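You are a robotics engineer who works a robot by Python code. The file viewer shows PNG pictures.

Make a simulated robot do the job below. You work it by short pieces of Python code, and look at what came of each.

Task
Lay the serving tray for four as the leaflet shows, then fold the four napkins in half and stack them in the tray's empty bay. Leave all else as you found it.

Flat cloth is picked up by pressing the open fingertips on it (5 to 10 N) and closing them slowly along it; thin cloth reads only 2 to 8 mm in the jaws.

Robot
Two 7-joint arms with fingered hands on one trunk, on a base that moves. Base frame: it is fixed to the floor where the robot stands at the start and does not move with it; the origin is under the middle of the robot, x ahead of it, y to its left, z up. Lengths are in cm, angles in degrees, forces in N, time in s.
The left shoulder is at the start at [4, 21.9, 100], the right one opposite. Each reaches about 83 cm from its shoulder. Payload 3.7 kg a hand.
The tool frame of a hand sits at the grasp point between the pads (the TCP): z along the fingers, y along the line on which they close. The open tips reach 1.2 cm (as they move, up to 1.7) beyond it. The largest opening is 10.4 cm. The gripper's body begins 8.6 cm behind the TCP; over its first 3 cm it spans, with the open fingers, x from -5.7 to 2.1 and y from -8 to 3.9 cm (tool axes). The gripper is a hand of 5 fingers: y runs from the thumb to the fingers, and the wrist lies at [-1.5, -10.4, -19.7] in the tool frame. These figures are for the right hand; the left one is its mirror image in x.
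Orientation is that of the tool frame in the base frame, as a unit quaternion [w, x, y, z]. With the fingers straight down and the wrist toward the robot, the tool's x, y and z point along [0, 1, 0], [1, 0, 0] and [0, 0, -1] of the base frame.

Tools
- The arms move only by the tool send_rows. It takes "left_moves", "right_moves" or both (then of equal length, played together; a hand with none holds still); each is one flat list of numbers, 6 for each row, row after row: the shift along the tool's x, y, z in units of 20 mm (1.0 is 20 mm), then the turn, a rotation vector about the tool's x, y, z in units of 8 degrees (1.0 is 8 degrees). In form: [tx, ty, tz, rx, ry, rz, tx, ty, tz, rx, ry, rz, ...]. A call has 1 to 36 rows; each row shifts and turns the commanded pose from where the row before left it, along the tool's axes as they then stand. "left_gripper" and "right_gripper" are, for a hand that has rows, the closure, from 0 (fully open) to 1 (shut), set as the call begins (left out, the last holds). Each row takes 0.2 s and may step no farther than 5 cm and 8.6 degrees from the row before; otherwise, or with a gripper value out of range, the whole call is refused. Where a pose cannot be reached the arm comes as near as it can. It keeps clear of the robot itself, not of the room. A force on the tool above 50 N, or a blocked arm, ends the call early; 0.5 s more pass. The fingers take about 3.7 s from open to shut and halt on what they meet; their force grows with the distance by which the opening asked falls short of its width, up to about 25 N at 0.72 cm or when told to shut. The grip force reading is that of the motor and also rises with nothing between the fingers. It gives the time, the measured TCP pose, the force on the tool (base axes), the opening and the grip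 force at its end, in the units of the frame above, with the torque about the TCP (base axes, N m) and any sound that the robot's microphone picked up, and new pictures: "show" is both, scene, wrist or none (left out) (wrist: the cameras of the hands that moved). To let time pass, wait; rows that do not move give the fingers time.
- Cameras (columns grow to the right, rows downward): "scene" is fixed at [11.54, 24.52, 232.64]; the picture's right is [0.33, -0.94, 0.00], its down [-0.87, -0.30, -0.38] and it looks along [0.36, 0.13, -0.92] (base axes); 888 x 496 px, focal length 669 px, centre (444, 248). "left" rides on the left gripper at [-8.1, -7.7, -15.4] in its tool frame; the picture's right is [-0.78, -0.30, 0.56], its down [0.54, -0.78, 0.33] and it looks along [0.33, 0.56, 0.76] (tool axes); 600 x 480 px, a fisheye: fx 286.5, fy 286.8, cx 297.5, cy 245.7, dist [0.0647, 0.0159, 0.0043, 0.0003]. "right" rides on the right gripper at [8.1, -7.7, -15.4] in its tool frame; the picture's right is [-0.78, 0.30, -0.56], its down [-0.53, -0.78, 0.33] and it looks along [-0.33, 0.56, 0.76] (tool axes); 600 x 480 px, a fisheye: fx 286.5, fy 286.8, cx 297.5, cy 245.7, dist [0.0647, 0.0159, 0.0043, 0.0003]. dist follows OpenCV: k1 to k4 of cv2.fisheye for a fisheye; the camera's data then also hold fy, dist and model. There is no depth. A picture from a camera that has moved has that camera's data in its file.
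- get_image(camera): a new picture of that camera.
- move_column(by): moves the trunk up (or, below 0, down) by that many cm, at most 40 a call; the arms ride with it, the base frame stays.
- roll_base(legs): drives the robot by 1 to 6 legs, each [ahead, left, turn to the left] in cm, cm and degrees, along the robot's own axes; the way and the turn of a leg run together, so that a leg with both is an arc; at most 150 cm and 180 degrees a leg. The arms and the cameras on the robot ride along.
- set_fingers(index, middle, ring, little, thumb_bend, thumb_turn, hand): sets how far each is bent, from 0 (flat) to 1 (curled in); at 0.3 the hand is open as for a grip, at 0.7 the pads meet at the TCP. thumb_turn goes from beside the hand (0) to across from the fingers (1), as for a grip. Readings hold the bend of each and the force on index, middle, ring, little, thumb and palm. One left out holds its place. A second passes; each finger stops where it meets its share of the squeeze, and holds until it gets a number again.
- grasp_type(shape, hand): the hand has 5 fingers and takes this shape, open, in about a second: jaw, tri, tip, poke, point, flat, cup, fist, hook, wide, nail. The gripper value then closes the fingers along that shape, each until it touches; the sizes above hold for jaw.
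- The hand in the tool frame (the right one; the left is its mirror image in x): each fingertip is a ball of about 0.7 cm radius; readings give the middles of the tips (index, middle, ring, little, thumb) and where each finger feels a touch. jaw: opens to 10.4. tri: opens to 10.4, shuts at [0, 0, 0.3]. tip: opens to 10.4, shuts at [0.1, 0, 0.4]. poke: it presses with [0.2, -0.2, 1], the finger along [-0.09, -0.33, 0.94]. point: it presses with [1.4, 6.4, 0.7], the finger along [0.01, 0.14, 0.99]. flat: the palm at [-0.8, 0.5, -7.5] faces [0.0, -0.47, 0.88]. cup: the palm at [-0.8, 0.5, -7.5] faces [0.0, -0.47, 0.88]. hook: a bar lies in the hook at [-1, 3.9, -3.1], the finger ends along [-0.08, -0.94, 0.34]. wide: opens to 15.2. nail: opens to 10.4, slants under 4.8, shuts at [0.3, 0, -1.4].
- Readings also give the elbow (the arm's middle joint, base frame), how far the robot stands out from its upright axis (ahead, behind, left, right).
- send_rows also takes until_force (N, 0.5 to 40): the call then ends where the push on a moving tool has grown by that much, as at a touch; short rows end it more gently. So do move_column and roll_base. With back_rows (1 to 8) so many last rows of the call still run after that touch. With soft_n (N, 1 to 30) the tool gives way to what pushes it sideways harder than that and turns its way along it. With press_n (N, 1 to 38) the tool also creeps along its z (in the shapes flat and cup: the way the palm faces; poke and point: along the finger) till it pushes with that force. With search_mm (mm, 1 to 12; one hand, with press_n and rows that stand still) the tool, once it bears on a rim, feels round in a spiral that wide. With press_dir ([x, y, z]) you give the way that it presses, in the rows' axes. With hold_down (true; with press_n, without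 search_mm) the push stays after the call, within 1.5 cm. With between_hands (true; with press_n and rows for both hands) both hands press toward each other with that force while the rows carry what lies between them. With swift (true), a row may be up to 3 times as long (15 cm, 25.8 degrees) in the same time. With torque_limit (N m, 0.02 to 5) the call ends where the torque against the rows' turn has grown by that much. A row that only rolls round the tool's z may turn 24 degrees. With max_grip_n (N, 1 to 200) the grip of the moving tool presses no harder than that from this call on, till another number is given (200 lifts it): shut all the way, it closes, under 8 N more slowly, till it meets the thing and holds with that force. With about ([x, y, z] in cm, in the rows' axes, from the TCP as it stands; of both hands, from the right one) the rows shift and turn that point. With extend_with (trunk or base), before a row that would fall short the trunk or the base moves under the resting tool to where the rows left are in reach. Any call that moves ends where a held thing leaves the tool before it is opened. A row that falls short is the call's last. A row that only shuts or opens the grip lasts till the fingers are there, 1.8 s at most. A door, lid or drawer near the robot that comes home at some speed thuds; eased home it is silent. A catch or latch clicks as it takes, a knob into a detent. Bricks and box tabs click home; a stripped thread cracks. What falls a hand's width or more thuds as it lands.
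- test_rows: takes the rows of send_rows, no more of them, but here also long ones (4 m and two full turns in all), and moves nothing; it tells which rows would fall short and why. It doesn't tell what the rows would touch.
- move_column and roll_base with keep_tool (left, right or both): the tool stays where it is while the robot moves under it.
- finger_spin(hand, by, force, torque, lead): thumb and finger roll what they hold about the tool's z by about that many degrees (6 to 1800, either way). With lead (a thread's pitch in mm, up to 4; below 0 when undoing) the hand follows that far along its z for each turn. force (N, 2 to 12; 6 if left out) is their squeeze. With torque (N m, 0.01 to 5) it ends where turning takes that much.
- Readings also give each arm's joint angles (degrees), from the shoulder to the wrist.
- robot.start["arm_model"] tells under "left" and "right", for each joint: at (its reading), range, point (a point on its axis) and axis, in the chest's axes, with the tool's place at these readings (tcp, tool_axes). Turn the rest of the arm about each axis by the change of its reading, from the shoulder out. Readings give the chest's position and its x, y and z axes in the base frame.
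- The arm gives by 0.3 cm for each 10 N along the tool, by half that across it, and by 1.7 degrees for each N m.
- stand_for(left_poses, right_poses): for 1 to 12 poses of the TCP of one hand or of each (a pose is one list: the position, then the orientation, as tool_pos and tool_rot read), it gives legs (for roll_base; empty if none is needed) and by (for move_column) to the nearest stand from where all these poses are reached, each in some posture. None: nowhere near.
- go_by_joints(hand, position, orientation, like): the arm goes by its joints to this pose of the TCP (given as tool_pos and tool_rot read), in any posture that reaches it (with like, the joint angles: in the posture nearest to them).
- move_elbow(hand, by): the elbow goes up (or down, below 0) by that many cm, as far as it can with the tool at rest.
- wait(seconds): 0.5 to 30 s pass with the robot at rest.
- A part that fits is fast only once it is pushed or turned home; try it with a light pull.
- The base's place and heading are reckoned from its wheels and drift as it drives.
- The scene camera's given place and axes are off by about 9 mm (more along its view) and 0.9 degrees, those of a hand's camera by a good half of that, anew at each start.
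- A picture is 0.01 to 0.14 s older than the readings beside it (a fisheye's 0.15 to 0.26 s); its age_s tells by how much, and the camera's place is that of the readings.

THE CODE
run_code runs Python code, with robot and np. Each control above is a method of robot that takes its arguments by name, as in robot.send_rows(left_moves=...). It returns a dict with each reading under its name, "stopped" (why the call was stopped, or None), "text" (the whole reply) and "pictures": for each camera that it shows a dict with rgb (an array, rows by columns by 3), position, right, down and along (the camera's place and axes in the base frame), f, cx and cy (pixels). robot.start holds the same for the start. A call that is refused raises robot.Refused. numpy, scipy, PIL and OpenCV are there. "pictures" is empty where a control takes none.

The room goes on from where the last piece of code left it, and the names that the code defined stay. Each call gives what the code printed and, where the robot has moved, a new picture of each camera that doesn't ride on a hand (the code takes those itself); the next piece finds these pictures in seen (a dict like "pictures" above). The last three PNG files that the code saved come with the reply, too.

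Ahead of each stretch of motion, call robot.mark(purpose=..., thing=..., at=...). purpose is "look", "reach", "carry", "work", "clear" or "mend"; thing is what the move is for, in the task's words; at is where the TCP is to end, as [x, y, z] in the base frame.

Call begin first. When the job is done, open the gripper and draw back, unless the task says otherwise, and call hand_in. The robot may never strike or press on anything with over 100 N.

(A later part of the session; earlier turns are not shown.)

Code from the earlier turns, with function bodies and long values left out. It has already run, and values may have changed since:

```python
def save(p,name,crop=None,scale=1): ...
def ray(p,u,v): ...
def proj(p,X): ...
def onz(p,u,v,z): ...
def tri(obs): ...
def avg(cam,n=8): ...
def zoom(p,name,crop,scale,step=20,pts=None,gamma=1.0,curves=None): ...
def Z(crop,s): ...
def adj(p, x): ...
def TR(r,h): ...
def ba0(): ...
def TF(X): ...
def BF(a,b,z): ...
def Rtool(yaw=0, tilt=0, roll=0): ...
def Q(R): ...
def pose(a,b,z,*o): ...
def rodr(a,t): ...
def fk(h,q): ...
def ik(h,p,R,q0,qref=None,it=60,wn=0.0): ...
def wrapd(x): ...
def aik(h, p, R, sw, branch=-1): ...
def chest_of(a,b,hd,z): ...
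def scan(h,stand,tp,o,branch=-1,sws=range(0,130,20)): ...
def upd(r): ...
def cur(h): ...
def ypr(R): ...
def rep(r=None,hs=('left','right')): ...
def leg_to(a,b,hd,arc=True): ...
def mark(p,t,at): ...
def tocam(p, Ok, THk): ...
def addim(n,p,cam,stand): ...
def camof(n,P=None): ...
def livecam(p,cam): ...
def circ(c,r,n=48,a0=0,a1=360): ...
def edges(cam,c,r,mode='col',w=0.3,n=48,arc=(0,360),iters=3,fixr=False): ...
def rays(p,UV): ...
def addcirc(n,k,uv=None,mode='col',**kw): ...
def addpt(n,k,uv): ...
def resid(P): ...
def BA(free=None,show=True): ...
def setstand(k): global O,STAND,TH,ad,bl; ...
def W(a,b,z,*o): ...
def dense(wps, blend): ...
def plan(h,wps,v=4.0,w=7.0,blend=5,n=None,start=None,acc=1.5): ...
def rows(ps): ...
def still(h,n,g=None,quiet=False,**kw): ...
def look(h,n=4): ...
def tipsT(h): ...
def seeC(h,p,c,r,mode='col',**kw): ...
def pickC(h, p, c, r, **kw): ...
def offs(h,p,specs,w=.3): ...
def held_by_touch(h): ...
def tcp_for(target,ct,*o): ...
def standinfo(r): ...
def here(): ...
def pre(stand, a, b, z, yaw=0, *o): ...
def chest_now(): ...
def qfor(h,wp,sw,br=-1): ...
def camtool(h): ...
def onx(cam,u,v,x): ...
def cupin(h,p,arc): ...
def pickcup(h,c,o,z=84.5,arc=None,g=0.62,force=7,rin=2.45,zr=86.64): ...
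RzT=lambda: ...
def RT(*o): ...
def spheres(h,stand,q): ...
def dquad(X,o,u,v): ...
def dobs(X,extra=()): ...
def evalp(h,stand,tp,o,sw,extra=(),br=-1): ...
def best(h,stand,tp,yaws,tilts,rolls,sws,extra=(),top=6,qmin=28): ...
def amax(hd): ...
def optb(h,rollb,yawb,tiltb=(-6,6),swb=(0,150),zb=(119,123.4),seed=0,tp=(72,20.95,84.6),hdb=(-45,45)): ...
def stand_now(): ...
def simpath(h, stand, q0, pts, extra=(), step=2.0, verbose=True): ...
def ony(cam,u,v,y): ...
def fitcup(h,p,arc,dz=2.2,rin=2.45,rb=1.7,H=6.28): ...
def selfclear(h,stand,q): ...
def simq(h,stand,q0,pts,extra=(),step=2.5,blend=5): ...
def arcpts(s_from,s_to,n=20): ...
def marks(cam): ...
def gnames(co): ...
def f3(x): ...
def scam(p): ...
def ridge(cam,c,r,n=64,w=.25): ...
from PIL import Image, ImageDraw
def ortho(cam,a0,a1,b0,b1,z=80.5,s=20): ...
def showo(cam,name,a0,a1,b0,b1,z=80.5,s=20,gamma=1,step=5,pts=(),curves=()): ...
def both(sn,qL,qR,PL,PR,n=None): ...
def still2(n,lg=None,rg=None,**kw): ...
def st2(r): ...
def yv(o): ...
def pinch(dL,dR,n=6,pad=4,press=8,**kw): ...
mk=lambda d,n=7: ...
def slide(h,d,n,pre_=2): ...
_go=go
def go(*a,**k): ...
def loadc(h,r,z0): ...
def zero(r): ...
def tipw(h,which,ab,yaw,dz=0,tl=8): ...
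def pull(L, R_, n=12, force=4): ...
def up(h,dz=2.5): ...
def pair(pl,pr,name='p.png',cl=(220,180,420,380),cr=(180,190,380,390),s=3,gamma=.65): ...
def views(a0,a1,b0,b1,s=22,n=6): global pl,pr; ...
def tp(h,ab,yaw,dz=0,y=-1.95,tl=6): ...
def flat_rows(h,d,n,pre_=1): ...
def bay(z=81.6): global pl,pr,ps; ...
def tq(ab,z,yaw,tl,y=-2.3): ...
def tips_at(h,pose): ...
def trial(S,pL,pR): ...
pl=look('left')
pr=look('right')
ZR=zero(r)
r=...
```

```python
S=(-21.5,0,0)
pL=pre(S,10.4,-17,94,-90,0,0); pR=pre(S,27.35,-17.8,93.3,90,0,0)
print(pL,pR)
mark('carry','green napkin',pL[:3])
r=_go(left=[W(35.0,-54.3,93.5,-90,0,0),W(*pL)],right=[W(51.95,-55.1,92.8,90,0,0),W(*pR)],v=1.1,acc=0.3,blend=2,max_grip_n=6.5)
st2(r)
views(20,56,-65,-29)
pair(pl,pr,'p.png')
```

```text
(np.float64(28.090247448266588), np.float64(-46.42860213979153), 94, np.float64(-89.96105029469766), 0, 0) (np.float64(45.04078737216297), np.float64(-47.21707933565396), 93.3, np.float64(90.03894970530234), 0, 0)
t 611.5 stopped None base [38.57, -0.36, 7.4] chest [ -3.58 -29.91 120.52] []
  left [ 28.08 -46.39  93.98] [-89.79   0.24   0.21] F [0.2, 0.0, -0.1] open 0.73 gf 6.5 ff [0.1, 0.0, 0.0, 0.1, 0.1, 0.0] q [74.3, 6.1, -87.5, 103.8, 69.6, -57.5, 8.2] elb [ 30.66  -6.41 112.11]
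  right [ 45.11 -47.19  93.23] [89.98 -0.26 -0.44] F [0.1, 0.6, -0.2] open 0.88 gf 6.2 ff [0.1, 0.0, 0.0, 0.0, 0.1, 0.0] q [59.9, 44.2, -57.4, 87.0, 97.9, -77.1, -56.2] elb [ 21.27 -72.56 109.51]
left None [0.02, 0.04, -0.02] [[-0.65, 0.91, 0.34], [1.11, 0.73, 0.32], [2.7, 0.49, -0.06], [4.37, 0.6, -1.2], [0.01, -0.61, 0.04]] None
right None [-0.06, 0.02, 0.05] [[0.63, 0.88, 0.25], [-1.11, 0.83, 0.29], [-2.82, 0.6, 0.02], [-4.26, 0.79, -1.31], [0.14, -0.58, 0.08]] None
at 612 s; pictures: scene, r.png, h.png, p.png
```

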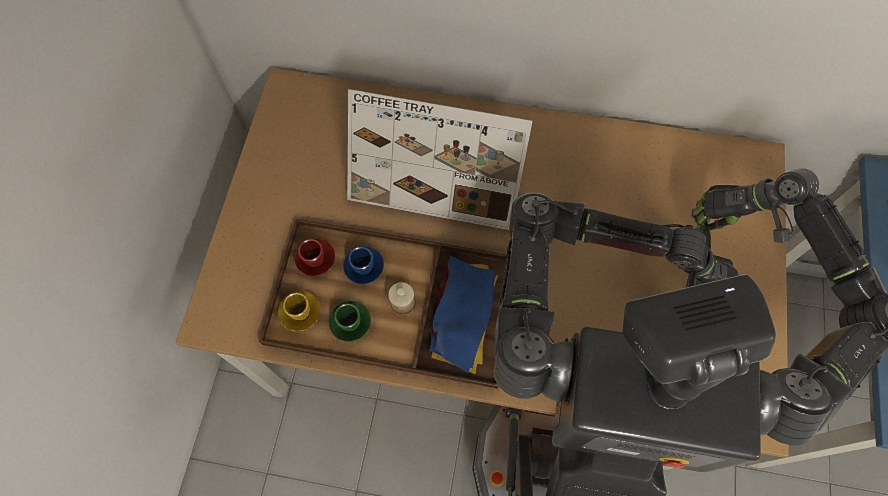

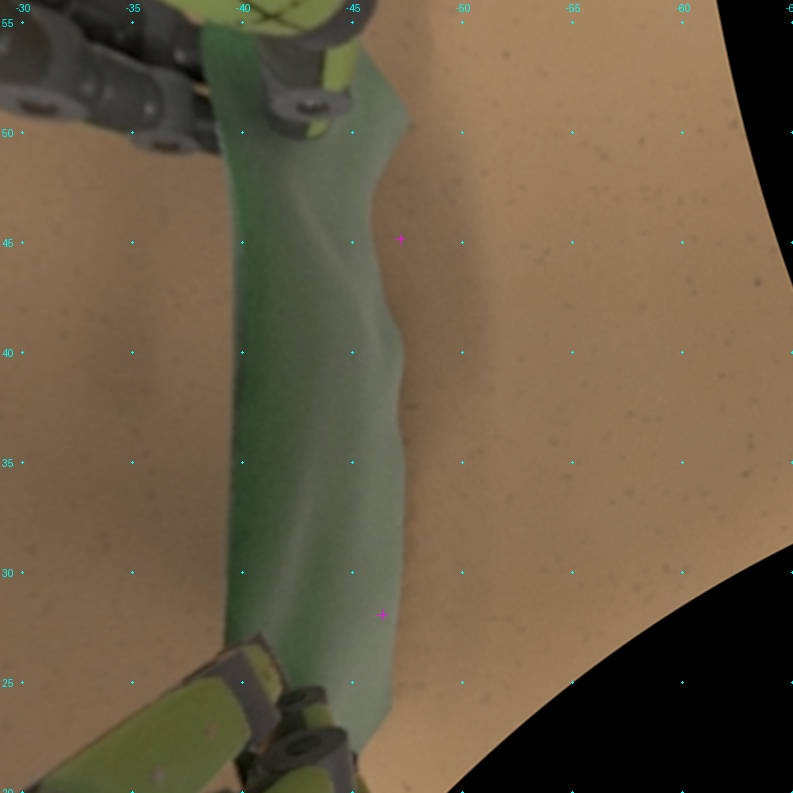

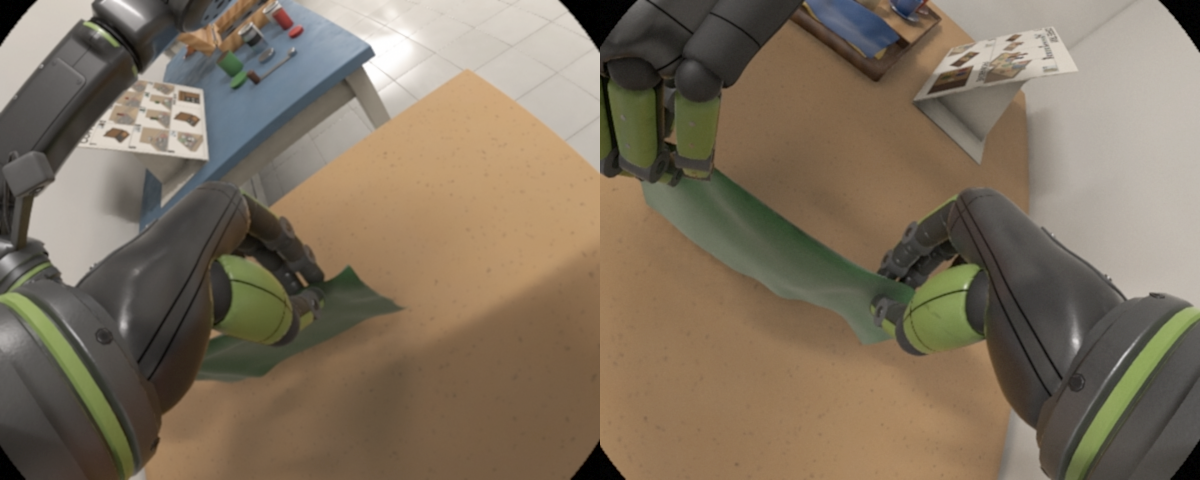

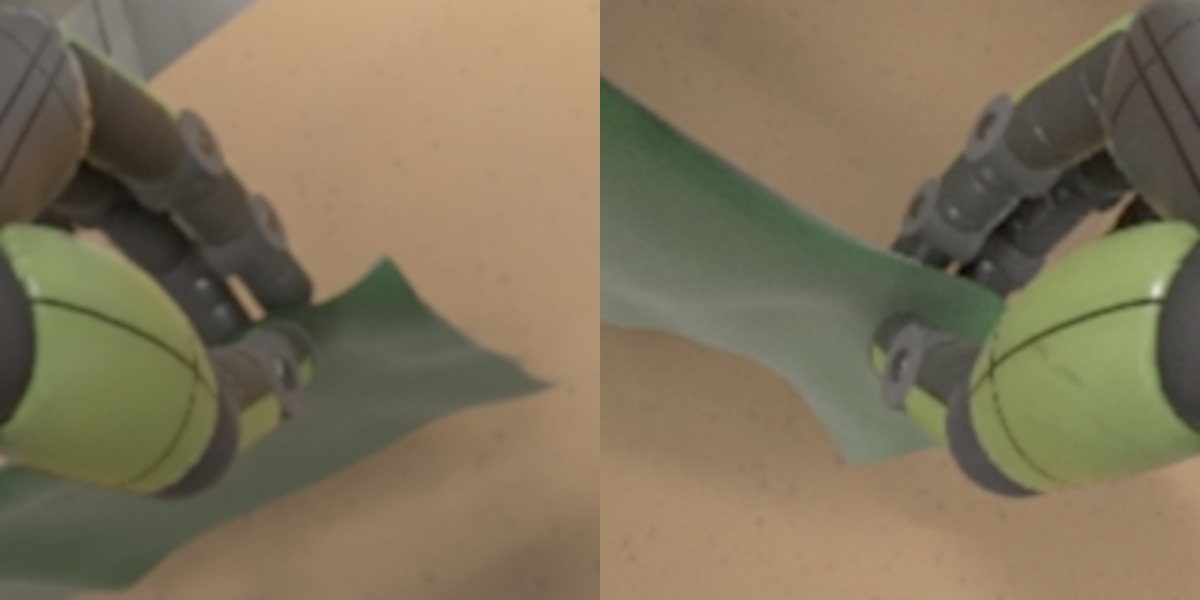

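```python
mark('carry','green napkin',(10.4,-17,94))
lg_=leg_to(*S);print(lg_)
r=upd(robot.roll_base(legs=[lg_]));rep(r)
print(r['stopped'],r['left_opening'],r['right_opening'])
bay(83)
```

```text
[-17.66868736610099, 29.456299566036712, -0.03894970530234332]
t 614.9 stopped None base [17.37, 25.32, 6.6] chest [-21.36  -1.45 120.54] []
  left [ 10.17 -18.24  93.97] [-90.25   0.24   0.21] F [0.0, 0.0, 0.0] open 0.73 gf 6.2 ff [0.1, 0.1, 0.0, 0.1, 0.0, 0.0] q [74.3, 6.1, -87.5, 103.7, 69.6, -57.5, 8.2] elb [ 13.19  21.65 112.1 ]
  right [ 27.2  -19.22  93.25] [89.29 -0.37 -0.44] F [0.1, 0.8, -0.4] open 0.88 gf 7.0 ff [0.0, 0.1, 0.0, 0.0, 0.0, 0.0] q [59.9, 44.2, -57.4, 87.1, 98.0, -77.1, -56.2] elb [  3.16 -44.41 109.49]
None 0.73 0.88
at 616 s; pictures: scene, h.png, r.png, s.png
```

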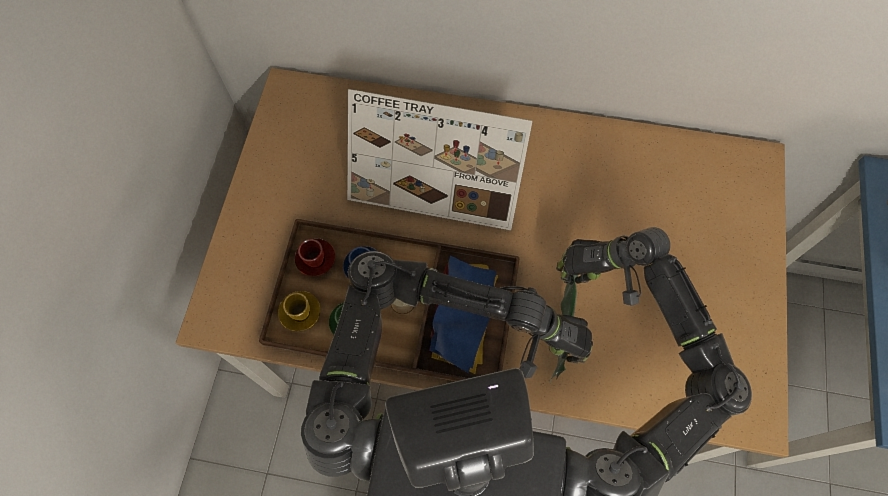

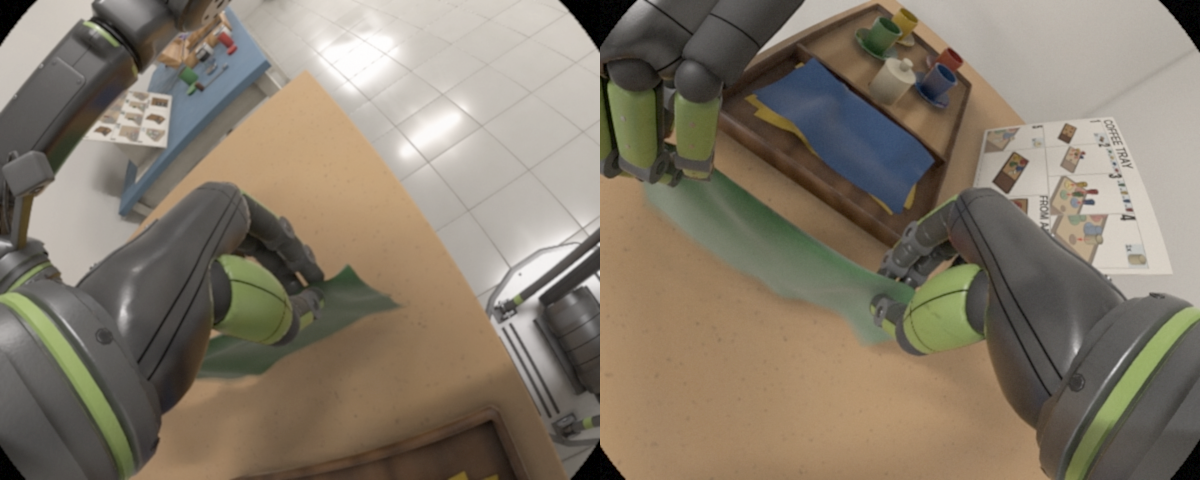

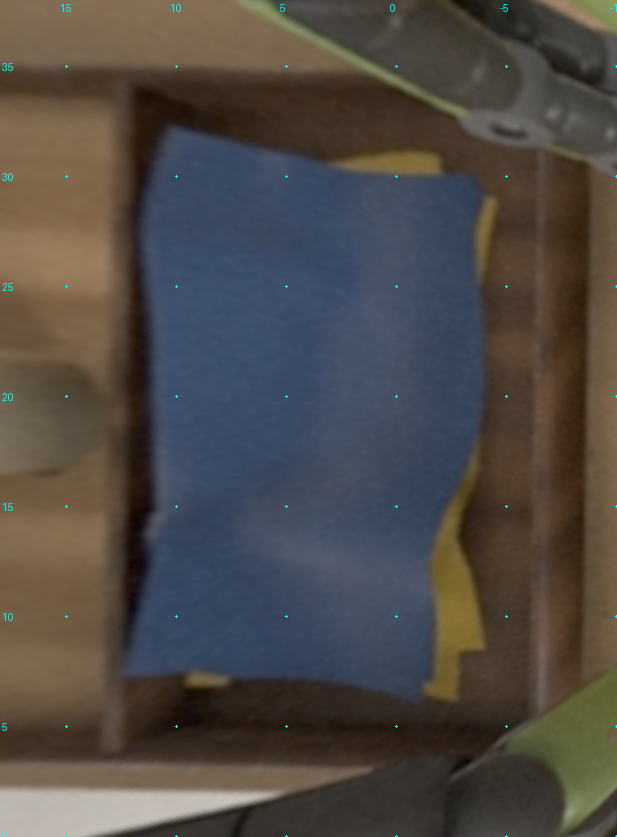

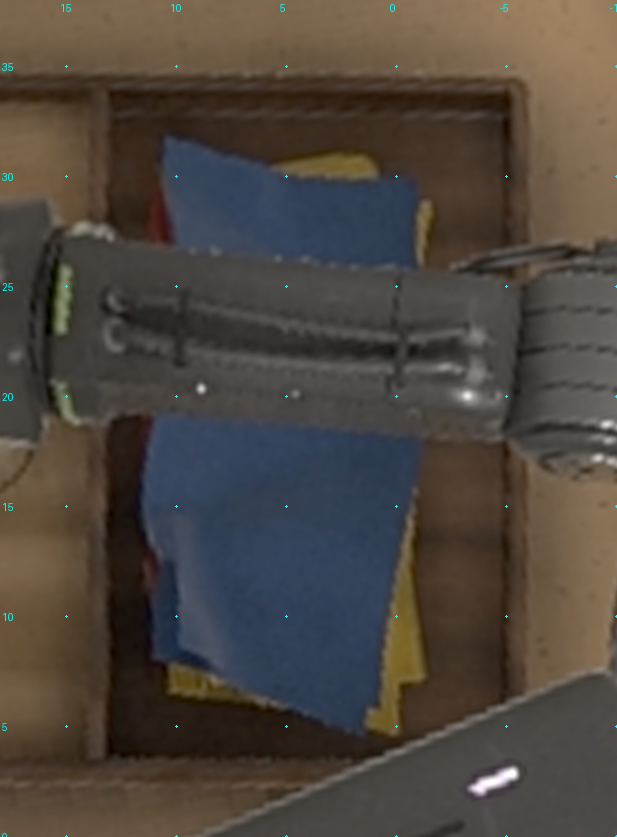

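```python
PL_=[(10.6,-13,90.0,-90,2,0),(10.6,-3,89.8,-90,5,0),(10.6,2.6,88.9,-90,10,0),(10.6,6.9,86.9,-90,15,0),(10.7,8.8,86.0,-90,18,0)]
PR_=[(27.55,-13.8,89.0,90,-2,0),(27.55,-4.2,88.8,90,-6,0),(27.55,1.2,88.1,90,-13,0),(27.55,5.4,86.4,90,-20,0),(27.6,7.3,85.6,90,-23,0)]
go(left=[W(*p) for p in PL_],right=[W(*p) for p in PR_],v=1.6,acc=.5,blend=3,dry=True)
mark('carry','green napkin',PL_[-1][:3])
r=go(left=[W(*p) for p in PL_],right=[W(*p) for p in PR_],v=1.6,acc=.5,blend=3,max_grip_n=6.5)
bay(83.2)
```

```text
21 every row is in reach
t 622.0 stopped None base [17.37, 25.31, 6.6] chest [-21.36  -1.11 120.53] []
  left [10.72  8.77 85.99] [-90.09  17.88   0.25] F [0.2, -0.7, -0.5] open 0.73 gf 6.4 ff [0.0, 0.0, 0.1, 0.0, 0.0, 0.1] q [51.9, 62.3, -83.6, 117.5, 110.1, -33.8, -63.2] elb [ -4.02  47.57 110.61]
  right [27.58  7.3  85.59] [ 90.29 -22.76   0.25] F [-0.1, 0.5, -0.3] open 0.88 gf 6.7 ff [0.0, 0.1, 0.0, 0.1, 0.1, 0.0] q [71.4, -5.0, -83.4, 54.3, 78.1, -73.7, -33.1] elb [ 12.02 -18.73 110.8 ]
at 622 s; pictures: scene, h.png, r.png, s.png
```

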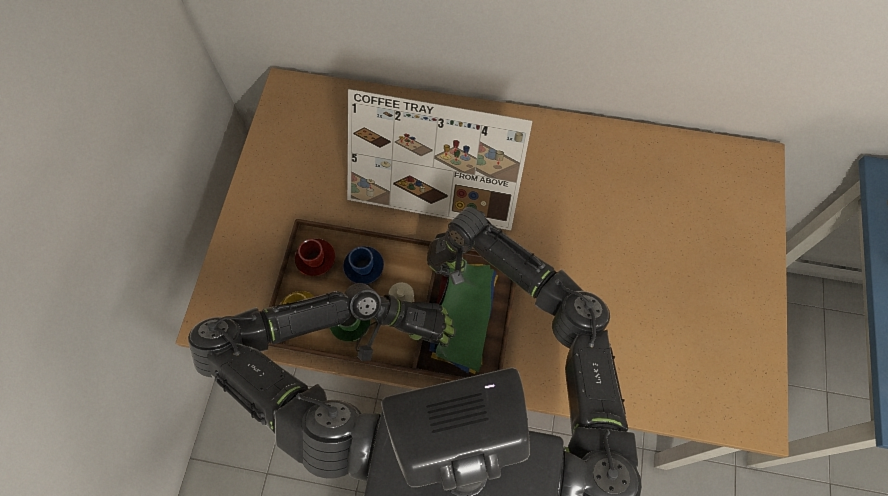

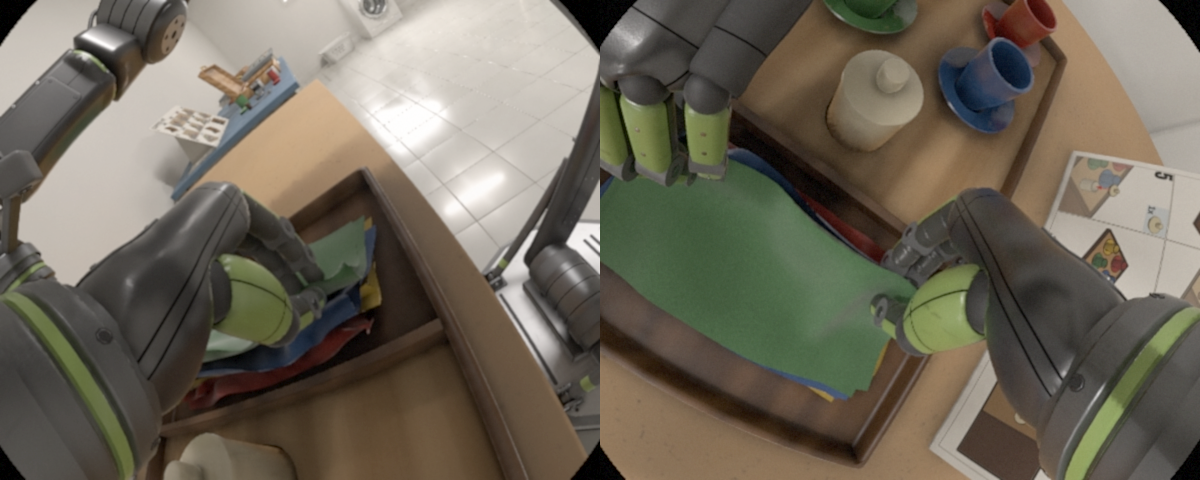

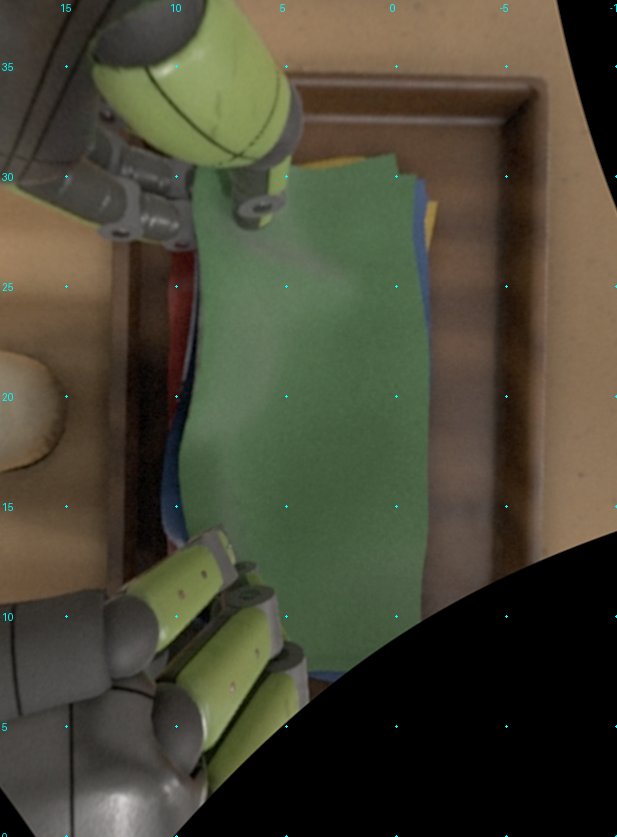

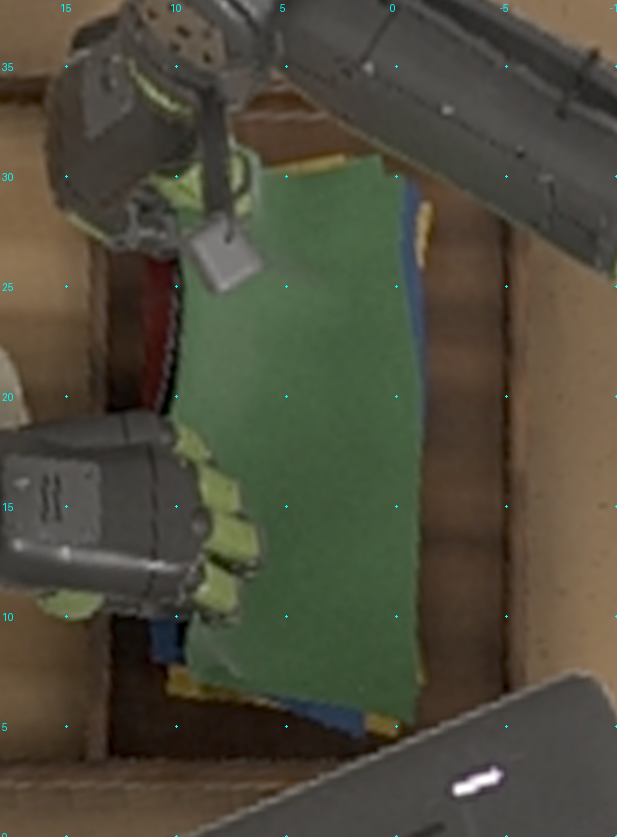

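```python
mark('clear','green napkin',(10.7,9.8,93))
r=upd(robot.send_rows(left_moves=[0.]*24,right_moves=[0.]*24,left_gripper=.7,right_gripper=.68))
print(r['stopped'],r['left_opening'],r['right_opening'])
r=_go(left=[W(10.7,9.8,88.0,-90,15,0),W(10.7,9.8,93,-90,8,0)],right=[W(27.6,8.9,87.4,90,-21,0),W(27.6,9.0,93,90,-13,0)],v=1.2,acc=.4,blend=1.5)
bay(83.5)
```

```text
None 2.9 3.39
t 626.1 stopped None base [17.37, 25.31, 6.6] chest [-21.35  -1.11 120.51] []
  left [10.68  9.84 92.99] [-89.97   8.25  -0.42] F [0.0, -0.5, -0.3] open 2.9 gf 0.1 ff [0.0, 0.0, 0.1, 0.0, 0.0, 0.0] q [68.2, 63.9, -85.2, 126.7, 100.0, -45.1, -38.4] elb [ -2.57  47.98 114.9 ]
  right [27.58  8.95 93.02] [ 90.04 -13.35   0.06] F [0.1, 0.5, -0.4] open 3.39 gf 0.0 ff [0.0, 0.0, 0.1, 0.0, 0.1, 0.1] q [78.4, 0.4, -82.2, 63.8, 87.8, -70.7, -29.9] elb [ 13.33 -21.81 114.49]
at 626 s; pictures: scene, h.png, r.png, s.png
```

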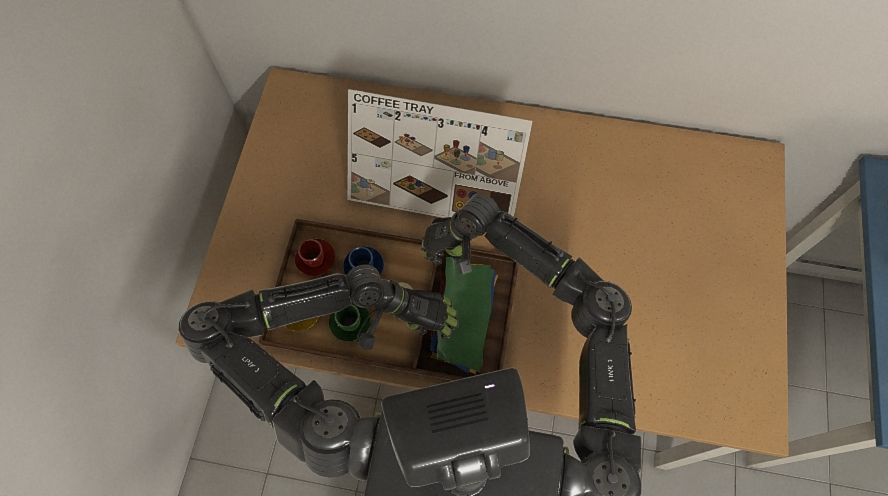

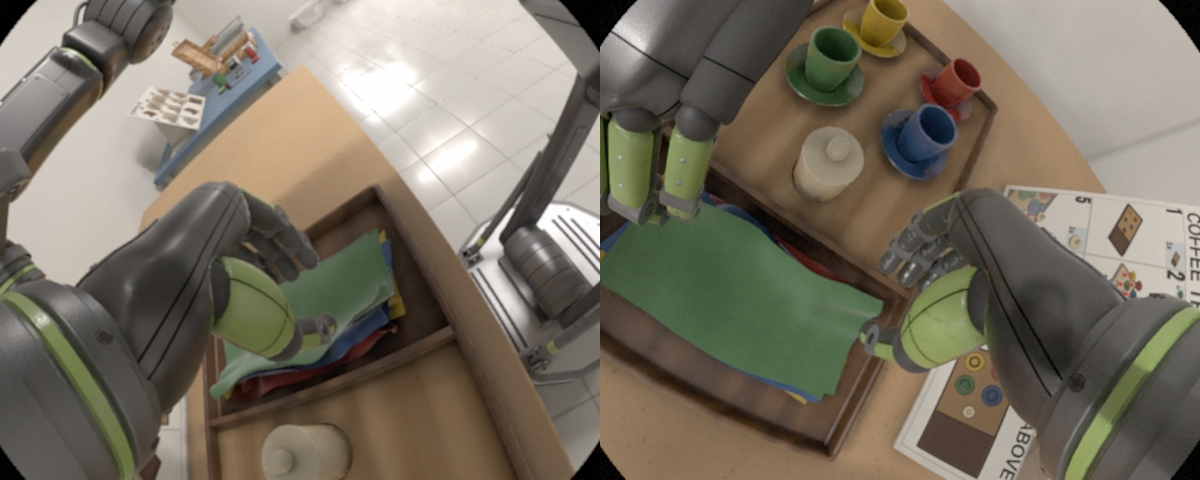

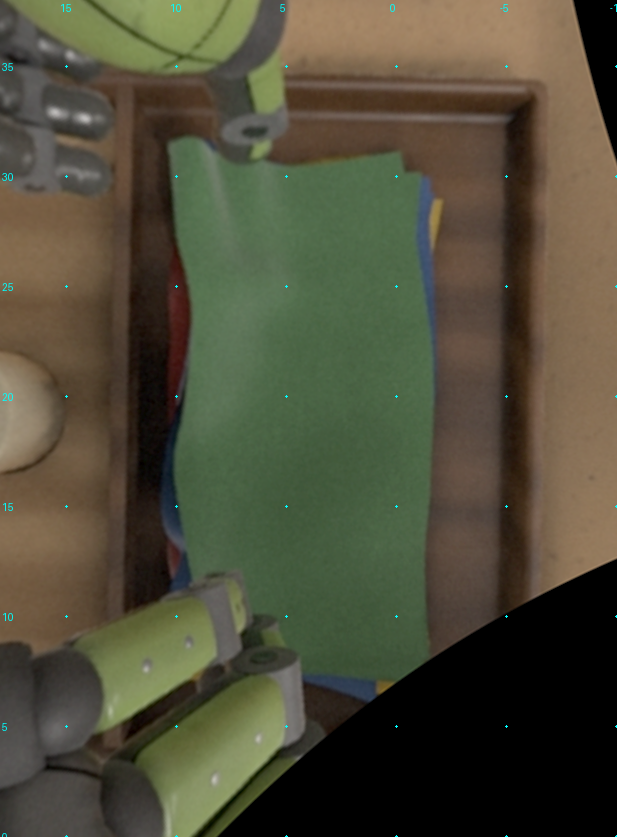

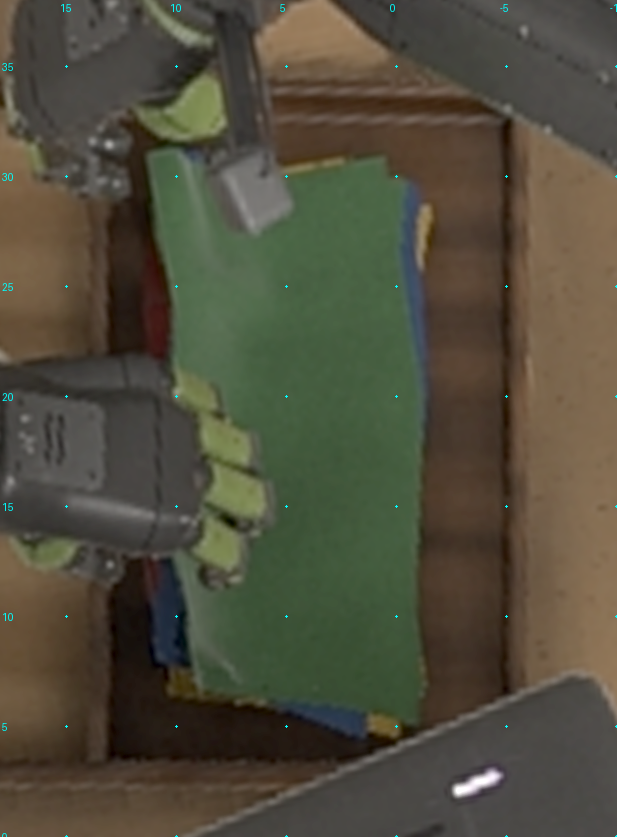

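```python
pl=look('left',8);pr=look('right',8)
def crop(p,box,s,g=.7): 
    return Image.fromarray((255*(np.asarray(p['rgb'])/255.)**g).astype(np.uint8)).crop(box).resize(((box[2]-box[0])*s,(box[3]-box[1])*s),Image.BICUBIC)
crop(pl,(195,200,445,420),5).save('l.png')
crop(pr,(140,0,420,220),4).save('r.png')
```

```text
at 626 s; pictures: l.png, r.png
```

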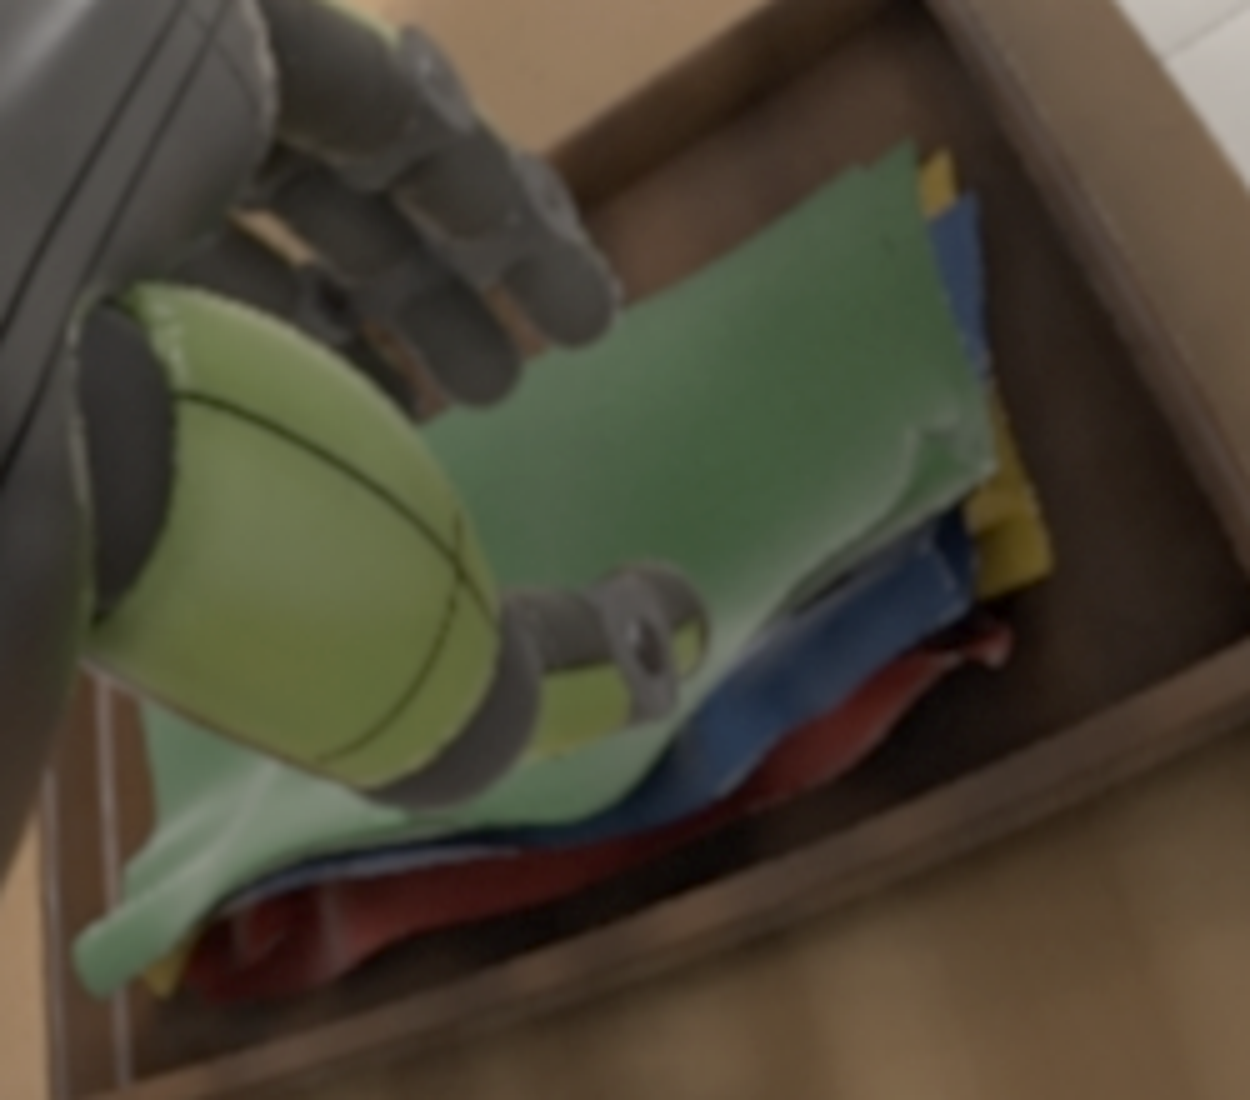

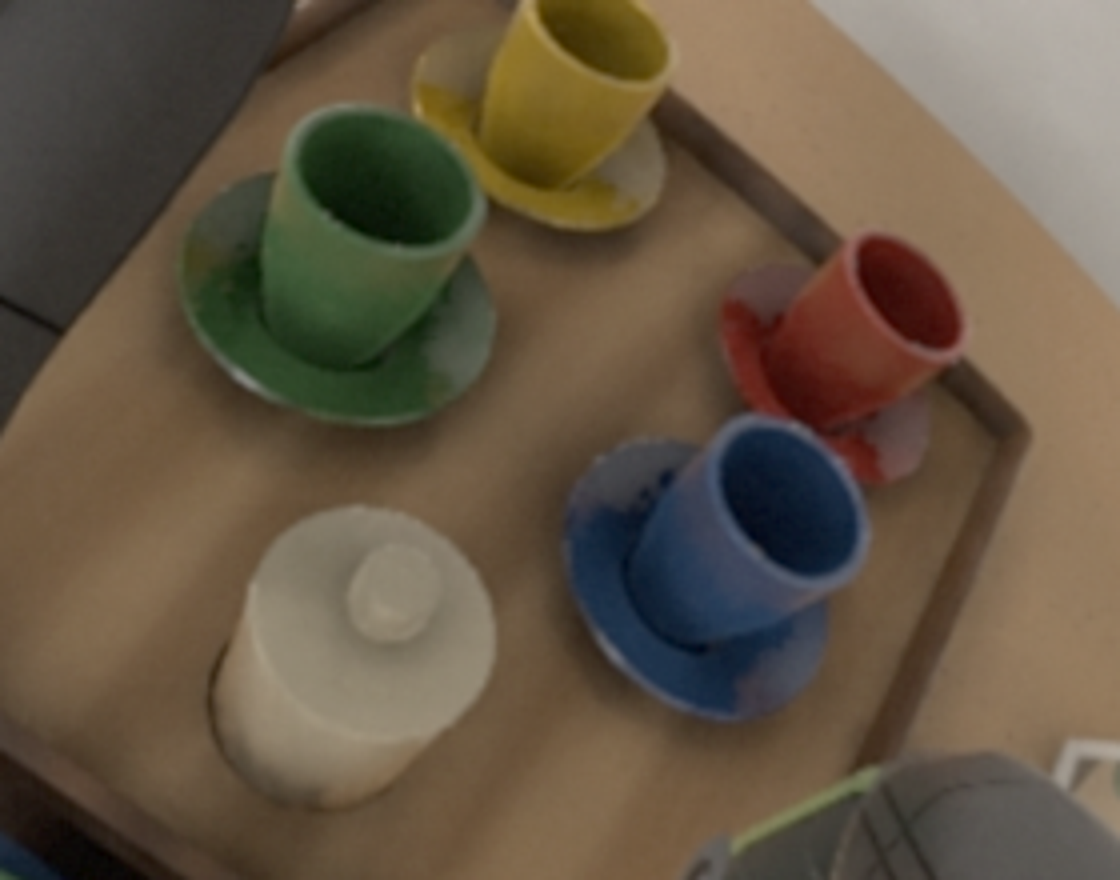

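```python
mark('clear','serving tray',(-18,10,99))
L_=[W(9.5,10,99,-90,6,0)];R_=[W(26,3,99,90,-8,0)]
r=go(left=L_,right=R_,lg=0,rg=0,v=2.2,acc=.7)
r=upd(robot.roll_base(legs=[[-28,0,0]]));rep(r)
print(r['text'][-400:])
ps=avg('scene',6)
Image.fromarray((255*(np.asarray(ps['rgb'])/255.)**.75).astype(np.uint8)).crop((240,70,560,400)).resize((1120,1155),Image.BICUBIC).save('s.png')
```

```text
t 627.8 stopped None base [17.37, 25.31, 6.6] chest [-21.35  -1.2  120.53] []
  left [ 9.49  9.94 98.93] [-90.01   5.97  -0.04] F [0.1, -0.3, -0.2] open 10.39 gf 0.1 ff [0.1, 0.0, 0.1, 0.1, 0.0, 0.1] q [75.4, 65.4, -80.3, 132.4, 102.6, -52.5, -29.5] elb [ -2.59  48.36 117.1 ]
  right [25.97  3.02 99.  ] [89.99 -8.06 -0.17] F [0.1, 0.6, -0.4] open 9.83 gf 0.0 ff [0.0, 0.0, 0.1, 0.1, 0.0, 0.0] q [80.0, 15.1, -76.1, 82.1, 91.2, -73.3, -26.6] elb [ 12.78 -29.92 115.6 ]
t 630.4 stopped None base [-9.67, 21.85, 6.7] chest [-48.94  -0.93 120.51] []
  left [-17.95  10.02  98.98] [-90.36   5.98   0.09] F [0.1, -0.3, -0.1] open 10.39 gf 0.1 ff [0.0, 0.1, 0.0, 0.0, 0.0, 0.0] q [75.5, 65.4, -80.2, 132.3, 102.8, -52.5, -29.6] elb [-29.81  48.57 117.1 ]
  right [-1.53  2.96 98.97] [89.64 -8.16 -0.08] F [0.5, 0.4, 0.1] open 9.83 gf 0.0 ff [0.0, 0.0, 0.1, 0.0, 0.0, 0.0] q [80.0, 15.0, -76.2, 81.9, 91.2, -73.3, -26.7] elb [-14.84 -29.89 115.7 ]
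, 0.0], [-4.28, 5.7, -1.97], [-0.03, -5.9, 0.16]]
right_joint angles: [80.0, 15.0, -76.2, 81.9, 91.2, -73.3, -26.7]
right_elbow: [27.7, -2.21, 115.7]
trunk travel left (down, up): [-44.3, 2.9]
robot x, y, heading: [-9.67, 21.85, 6.7]
stands out: [54.0, 31.0, 56.0, 35.0]
chest position: [-9.83, 22.14, 120.51]
chest axes: [[0.9936, 0.1127, -0.0019], [-0.1127, 0.9936, -0.0012], [0.0018, 0.0014, 1.0]]
at 630 s; pictures: scene, s.png
```

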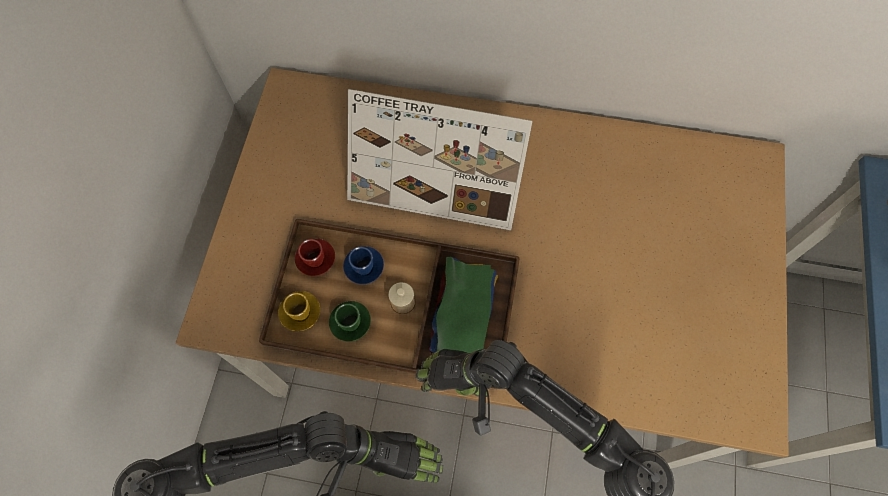

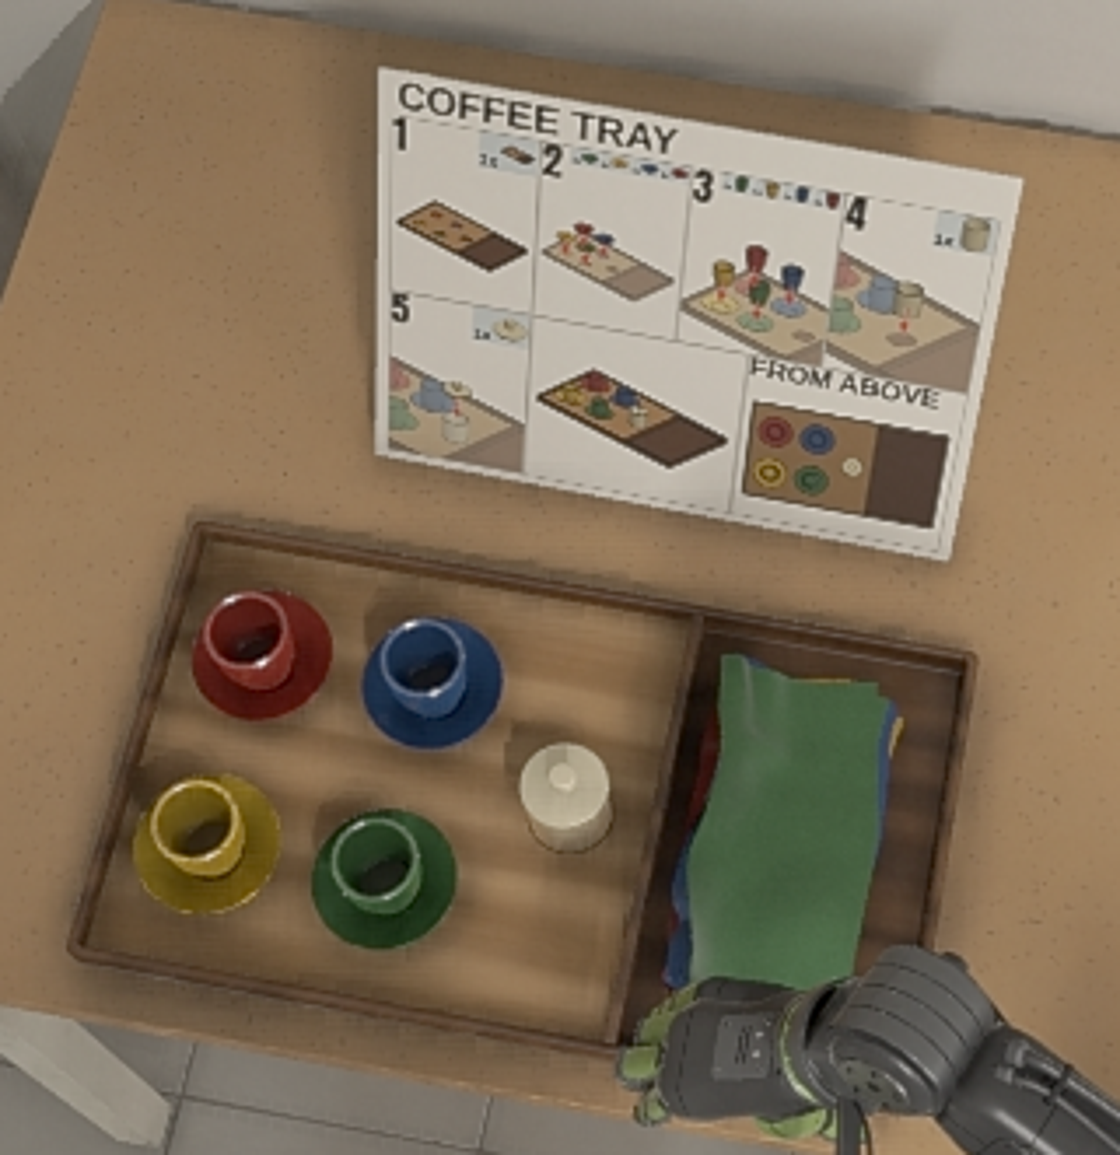

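Request:
hand_in()

```text
Handed in.
```

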